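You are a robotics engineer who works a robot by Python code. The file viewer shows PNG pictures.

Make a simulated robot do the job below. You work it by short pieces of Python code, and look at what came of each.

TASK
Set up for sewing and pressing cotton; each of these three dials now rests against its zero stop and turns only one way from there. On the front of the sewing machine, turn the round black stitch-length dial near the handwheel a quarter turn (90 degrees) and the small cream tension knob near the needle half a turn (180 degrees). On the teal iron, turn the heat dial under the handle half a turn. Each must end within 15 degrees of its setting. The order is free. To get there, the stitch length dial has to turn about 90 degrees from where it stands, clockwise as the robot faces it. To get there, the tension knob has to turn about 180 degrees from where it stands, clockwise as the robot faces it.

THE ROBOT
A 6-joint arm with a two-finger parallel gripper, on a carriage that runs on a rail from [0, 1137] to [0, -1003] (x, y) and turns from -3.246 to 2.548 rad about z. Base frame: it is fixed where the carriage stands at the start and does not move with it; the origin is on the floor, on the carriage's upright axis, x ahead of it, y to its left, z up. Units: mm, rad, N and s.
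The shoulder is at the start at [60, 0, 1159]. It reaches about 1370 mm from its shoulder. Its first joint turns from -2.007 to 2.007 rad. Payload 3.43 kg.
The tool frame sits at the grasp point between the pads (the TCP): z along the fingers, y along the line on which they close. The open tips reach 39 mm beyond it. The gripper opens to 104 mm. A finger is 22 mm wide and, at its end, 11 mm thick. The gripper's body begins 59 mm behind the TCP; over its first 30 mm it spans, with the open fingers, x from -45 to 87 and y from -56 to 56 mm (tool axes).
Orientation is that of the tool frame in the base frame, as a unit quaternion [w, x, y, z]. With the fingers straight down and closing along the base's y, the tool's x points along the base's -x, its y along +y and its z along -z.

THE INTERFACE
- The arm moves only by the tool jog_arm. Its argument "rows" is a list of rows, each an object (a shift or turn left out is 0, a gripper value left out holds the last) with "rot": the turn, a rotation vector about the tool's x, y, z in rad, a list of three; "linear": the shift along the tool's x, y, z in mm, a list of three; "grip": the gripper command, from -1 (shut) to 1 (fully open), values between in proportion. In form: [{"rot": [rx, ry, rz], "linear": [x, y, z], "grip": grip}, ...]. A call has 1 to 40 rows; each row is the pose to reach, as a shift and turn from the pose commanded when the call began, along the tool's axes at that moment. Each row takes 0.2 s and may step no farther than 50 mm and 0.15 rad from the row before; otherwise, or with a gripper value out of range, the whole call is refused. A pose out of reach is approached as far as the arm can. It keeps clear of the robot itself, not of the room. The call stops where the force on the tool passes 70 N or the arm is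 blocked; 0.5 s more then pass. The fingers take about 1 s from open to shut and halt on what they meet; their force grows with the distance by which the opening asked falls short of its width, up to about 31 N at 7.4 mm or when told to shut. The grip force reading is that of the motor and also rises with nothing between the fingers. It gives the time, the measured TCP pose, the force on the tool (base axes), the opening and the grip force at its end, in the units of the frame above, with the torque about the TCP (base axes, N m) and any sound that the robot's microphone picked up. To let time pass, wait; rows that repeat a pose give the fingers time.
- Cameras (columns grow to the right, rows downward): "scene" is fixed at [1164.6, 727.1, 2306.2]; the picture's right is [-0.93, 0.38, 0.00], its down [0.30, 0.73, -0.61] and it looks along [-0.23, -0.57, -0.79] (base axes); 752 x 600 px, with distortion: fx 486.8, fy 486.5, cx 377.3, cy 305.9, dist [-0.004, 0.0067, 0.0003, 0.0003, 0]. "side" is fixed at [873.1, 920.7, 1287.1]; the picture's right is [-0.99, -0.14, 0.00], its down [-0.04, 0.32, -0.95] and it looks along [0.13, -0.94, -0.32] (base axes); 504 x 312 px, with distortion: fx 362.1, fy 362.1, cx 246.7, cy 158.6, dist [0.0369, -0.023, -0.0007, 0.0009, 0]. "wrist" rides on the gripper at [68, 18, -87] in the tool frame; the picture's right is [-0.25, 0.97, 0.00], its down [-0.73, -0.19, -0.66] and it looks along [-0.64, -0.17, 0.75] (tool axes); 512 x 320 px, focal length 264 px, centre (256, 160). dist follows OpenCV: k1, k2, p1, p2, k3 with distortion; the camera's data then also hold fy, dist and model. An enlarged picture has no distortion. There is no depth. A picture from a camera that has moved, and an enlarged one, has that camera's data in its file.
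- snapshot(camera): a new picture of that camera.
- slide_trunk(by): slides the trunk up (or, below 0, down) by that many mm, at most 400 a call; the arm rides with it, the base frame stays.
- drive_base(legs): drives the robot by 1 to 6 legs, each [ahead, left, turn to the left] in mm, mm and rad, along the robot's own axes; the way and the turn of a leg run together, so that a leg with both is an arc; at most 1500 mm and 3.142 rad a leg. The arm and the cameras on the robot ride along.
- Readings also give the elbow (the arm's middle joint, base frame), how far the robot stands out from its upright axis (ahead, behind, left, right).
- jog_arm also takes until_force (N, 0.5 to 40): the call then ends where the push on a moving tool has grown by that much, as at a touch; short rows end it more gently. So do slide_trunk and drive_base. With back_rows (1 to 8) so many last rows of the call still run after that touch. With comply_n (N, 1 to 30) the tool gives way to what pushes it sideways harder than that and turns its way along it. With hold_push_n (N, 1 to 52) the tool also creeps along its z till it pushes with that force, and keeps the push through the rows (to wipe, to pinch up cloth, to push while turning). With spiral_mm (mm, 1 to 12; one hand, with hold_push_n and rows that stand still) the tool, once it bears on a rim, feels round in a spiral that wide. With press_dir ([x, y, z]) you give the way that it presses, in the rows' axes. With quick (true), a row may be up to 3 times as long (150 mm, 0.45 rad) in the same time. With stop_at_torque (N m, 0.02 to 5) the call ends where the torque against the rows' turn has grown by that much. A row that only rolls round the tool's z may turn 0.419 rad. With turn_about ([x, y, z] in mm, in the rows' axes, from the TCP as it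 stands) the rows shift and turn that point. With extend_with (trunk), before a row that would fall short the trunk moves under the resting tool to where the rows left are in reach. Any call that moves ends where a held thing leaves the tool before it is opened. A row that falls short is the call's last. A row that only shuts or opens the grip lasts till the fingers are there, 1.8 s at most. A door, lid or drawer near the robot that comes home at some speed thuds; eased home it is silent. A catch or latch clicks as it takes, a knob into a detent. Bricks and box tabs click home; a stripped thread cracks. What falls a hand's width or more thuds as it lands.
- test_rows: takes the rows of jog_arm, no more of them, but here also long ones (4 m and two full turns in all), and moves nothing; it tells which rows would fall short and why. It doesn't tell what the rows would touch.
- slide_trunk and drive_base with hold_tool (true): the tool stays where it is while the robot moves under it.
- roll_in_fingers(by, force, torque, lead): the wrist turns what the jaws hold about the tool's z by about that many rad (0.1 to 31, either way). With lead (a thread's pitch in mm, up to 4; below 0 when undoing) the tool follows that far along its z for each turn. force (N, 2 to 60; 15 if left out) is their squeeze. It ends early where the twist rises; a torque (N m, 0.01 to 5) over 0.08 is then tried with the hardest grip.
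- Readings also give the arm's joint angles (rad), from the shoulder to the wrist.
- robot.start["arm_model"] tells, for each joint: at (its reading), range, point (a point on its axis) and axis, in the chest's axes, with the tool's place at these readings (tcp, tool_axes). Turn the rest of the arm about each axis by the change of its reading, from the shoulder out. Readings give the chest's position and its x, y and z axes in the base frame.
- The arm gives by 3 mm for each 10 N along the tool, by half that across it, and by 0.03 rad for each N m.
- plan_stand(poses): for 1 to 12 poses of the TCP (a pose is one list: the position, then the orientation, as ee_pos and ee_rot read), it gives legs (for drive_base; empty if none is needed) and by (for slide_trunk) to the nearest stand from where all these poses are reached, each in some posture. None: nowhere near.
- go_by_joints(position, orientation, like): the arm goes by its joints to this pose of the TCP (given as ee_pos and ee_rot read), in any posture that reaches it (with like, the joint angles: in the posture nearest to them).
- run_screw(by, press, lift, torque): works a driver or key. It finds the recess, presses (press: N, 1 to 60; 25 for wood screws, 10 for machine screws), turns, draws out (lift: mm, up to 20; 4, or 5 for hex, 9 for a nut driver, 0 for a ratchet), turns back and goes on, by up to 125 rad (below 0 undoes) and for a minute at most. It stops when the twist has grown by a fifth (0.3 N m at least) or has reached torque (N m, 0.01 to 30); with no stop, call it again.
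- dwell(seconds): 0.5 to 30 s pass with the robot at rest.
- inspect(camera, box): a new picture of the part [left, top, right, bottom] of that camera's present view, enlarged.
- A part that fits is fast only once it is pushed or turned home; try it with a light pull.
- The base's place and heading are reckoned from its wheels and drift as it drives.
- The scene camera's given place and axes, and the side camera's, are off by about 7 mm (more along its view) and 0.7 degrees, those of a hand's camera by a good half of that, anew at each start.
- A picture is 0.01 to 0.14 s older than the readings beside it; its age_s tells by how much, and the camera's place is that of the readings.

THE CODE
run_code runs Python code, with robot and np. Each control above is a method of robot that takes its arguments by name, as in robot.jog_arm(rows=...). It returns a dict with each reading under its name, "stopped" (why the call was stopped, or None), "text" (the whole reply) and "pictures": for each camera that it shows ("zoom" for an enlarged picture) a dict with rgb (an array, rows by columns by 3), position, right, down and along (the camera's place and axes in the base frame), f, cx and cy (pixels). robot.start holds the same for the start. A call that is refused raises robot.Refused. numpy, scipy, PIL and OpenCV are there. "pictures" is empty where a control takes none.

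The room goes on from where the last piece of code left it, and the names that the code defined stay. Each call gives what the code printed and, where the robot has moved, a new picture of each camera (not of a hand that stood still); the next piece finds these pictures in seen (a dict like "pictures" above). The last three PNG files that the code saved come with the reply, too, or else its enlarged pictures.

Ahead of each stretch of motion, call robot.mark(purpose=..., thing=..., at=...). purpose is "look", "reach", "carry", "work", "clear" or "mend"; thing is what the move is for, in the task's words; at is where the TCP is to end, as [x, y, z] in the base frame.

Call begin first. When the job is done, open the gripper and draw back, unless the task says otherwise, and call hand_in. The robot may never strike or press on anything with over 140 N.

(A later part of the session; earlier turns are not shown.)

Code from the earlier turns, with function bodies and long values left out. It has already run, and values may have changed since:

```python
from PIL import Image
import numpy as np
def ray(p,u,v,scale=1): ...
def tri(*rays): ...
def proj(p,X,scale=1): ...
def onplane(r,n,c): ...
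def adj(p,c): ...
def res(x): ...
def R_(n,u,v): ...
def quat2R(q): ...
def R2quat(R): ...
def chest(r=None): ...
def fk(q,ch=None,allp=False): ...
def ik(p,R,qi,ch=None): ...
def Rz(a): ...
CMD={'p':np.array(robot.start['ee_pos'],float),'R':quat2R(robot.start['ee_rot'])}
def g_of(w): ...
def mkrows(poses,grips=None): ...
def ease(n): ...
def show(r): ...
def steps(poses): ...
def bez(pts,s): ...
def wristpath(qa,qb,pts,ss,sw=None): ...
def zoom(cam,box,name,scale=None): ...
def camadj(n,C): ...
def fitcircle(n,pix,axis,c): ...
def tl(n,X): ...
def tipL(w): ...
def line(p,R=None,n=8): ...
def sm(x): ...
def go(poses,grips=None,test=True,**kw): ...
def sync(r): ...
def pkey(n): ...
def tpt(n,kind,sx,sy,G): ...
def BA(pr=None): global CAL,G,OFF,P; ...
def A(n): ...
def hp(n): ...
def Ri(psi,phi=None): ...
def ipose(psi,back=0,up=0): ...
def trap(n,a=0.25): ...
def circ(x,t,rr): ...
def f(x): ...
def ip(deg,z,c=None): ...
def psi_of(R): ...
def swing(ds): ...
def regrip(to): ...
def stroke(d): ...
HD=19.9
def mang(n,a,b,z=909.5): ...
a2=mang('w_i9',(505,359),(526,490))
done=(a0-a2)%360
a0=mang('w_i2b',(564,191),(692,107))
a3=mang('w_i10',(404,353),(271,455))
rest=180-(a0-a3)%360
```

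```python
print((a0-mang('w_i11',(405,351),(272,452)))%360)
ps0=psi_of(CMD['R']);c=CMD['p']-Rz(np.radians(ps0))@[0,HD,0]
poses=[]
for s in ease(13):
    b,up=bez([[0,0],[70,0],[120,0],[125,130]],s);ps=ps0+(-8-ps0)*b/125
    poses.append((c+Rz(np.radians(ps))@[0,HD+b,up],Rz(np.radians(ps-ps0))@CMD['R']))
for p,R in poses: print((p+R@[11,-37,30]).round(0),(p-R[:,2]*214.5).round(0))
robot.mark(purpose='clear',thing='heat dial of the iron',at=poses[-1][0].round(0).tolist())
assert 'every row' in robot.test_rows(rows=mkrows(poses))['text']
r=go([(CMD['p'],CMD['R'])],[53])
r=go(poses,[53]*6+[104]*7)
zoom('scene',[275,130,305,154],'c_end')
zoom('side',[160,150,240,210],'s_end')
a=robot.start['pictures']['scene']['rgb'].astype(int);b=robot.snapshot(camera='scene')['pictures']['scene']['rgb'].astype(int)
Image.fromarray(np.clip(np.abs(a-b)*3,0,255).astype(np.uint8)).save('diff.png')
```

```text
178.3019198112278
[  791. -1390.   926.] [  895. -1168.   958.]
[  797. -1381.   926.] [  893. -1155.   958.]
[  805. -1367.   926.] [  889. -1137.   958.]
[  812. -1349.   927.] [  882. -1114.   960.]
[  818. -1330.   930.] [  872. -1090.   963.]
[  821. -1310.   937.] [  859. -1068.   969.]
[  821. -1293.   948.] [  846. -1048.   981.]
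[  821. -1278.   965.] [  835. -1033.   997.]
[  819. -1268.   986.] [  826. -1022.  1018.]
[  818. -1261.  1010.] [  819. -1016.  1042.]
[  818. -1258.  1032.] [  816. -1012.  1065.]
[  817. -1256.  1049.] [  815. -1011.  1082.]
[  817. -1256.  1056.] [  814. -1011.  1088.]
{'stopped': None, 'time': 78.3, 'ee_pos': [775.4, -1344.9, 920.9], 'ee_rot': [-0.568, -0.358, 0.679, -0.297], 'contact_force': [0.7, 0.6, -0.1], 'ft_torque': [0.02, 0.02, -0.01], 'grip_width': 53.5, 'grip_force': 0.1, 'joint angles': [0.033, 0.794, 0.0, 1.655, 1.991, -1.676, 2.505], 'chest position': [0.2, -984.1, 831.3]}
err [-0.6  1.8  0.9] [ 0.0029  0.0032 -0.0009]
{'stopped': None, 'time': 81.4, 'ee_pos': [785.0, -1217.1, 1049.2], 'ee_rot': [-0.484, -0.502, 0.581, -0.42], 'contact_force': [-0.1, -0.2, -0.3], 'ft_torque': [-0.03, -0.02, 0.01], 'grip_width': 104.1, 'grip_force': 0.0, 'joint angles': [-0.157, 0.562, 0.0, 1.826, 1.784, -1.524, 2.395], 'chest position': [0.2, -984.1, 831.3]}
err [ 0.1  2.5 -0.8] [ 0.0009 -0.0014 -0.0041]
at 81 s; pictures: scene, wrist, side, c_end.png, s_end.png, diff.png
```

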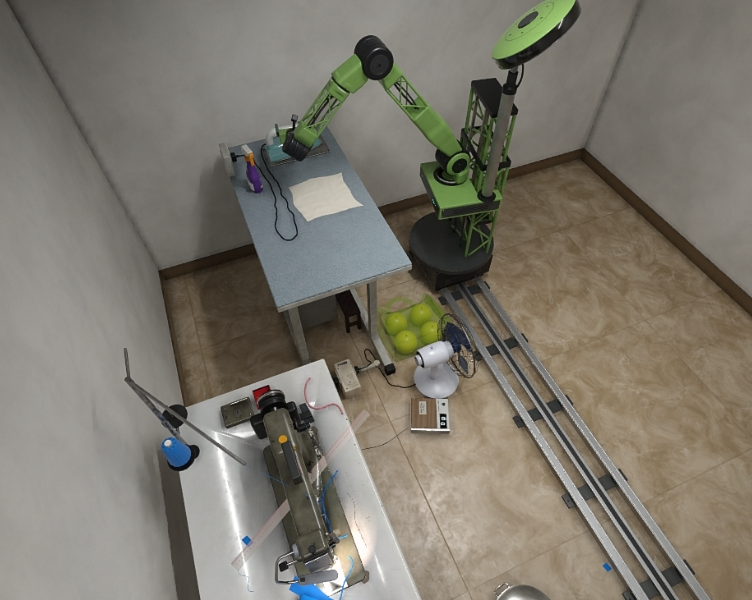

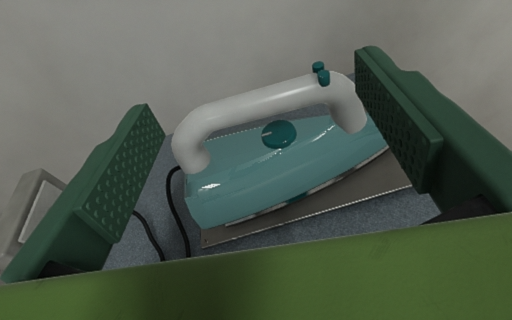

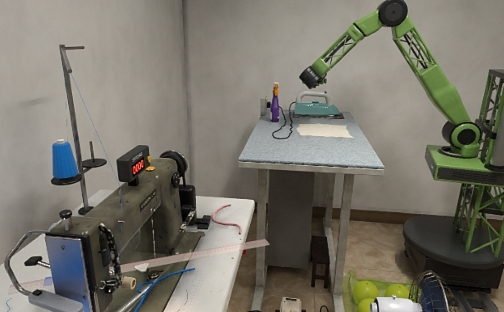

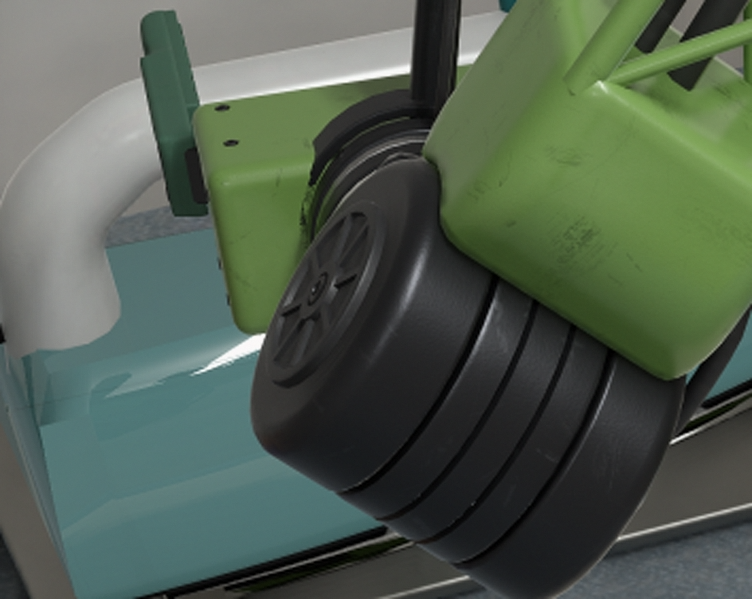

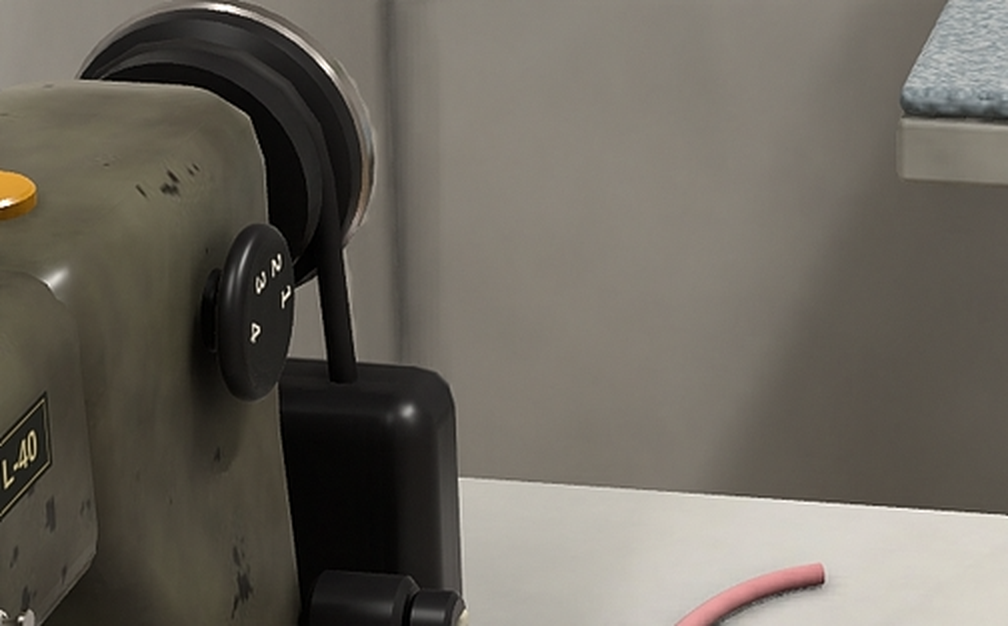

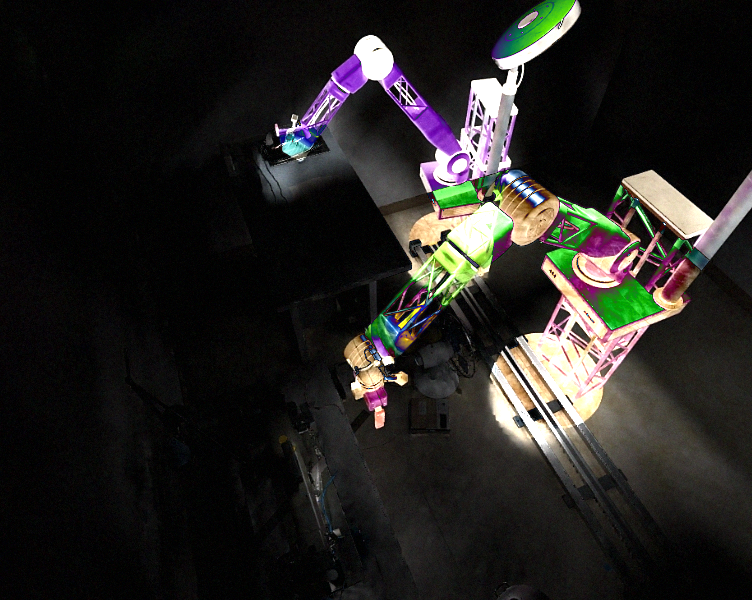

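```python
zoom('wrist',[235,107,323,162],'w_end')
```

```text
at 81 s; pictures: w_end.png
```

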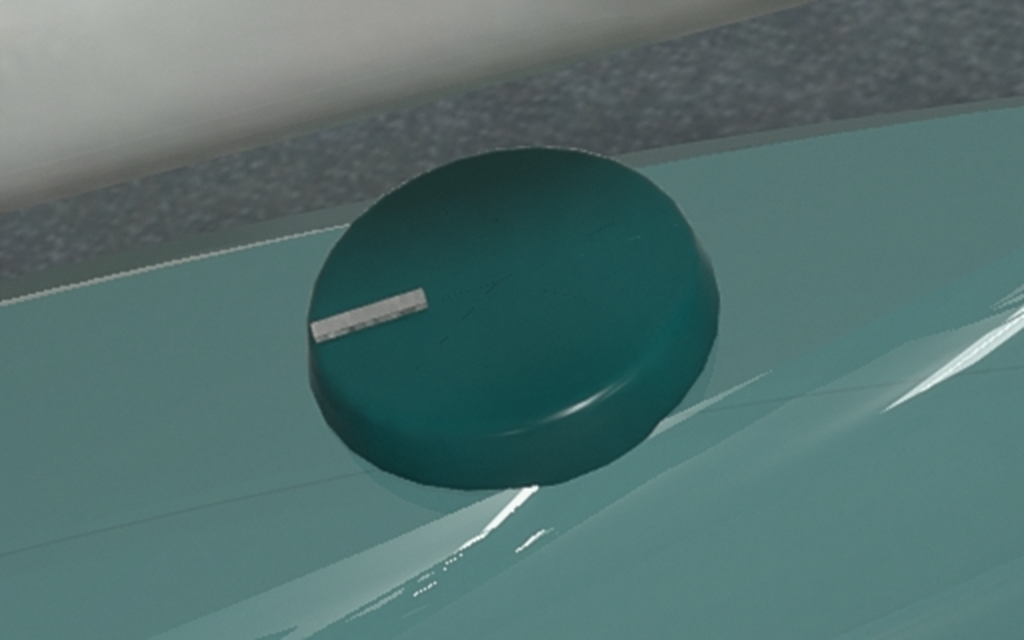

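Request:
hand_in()

```text
Handed in.
```

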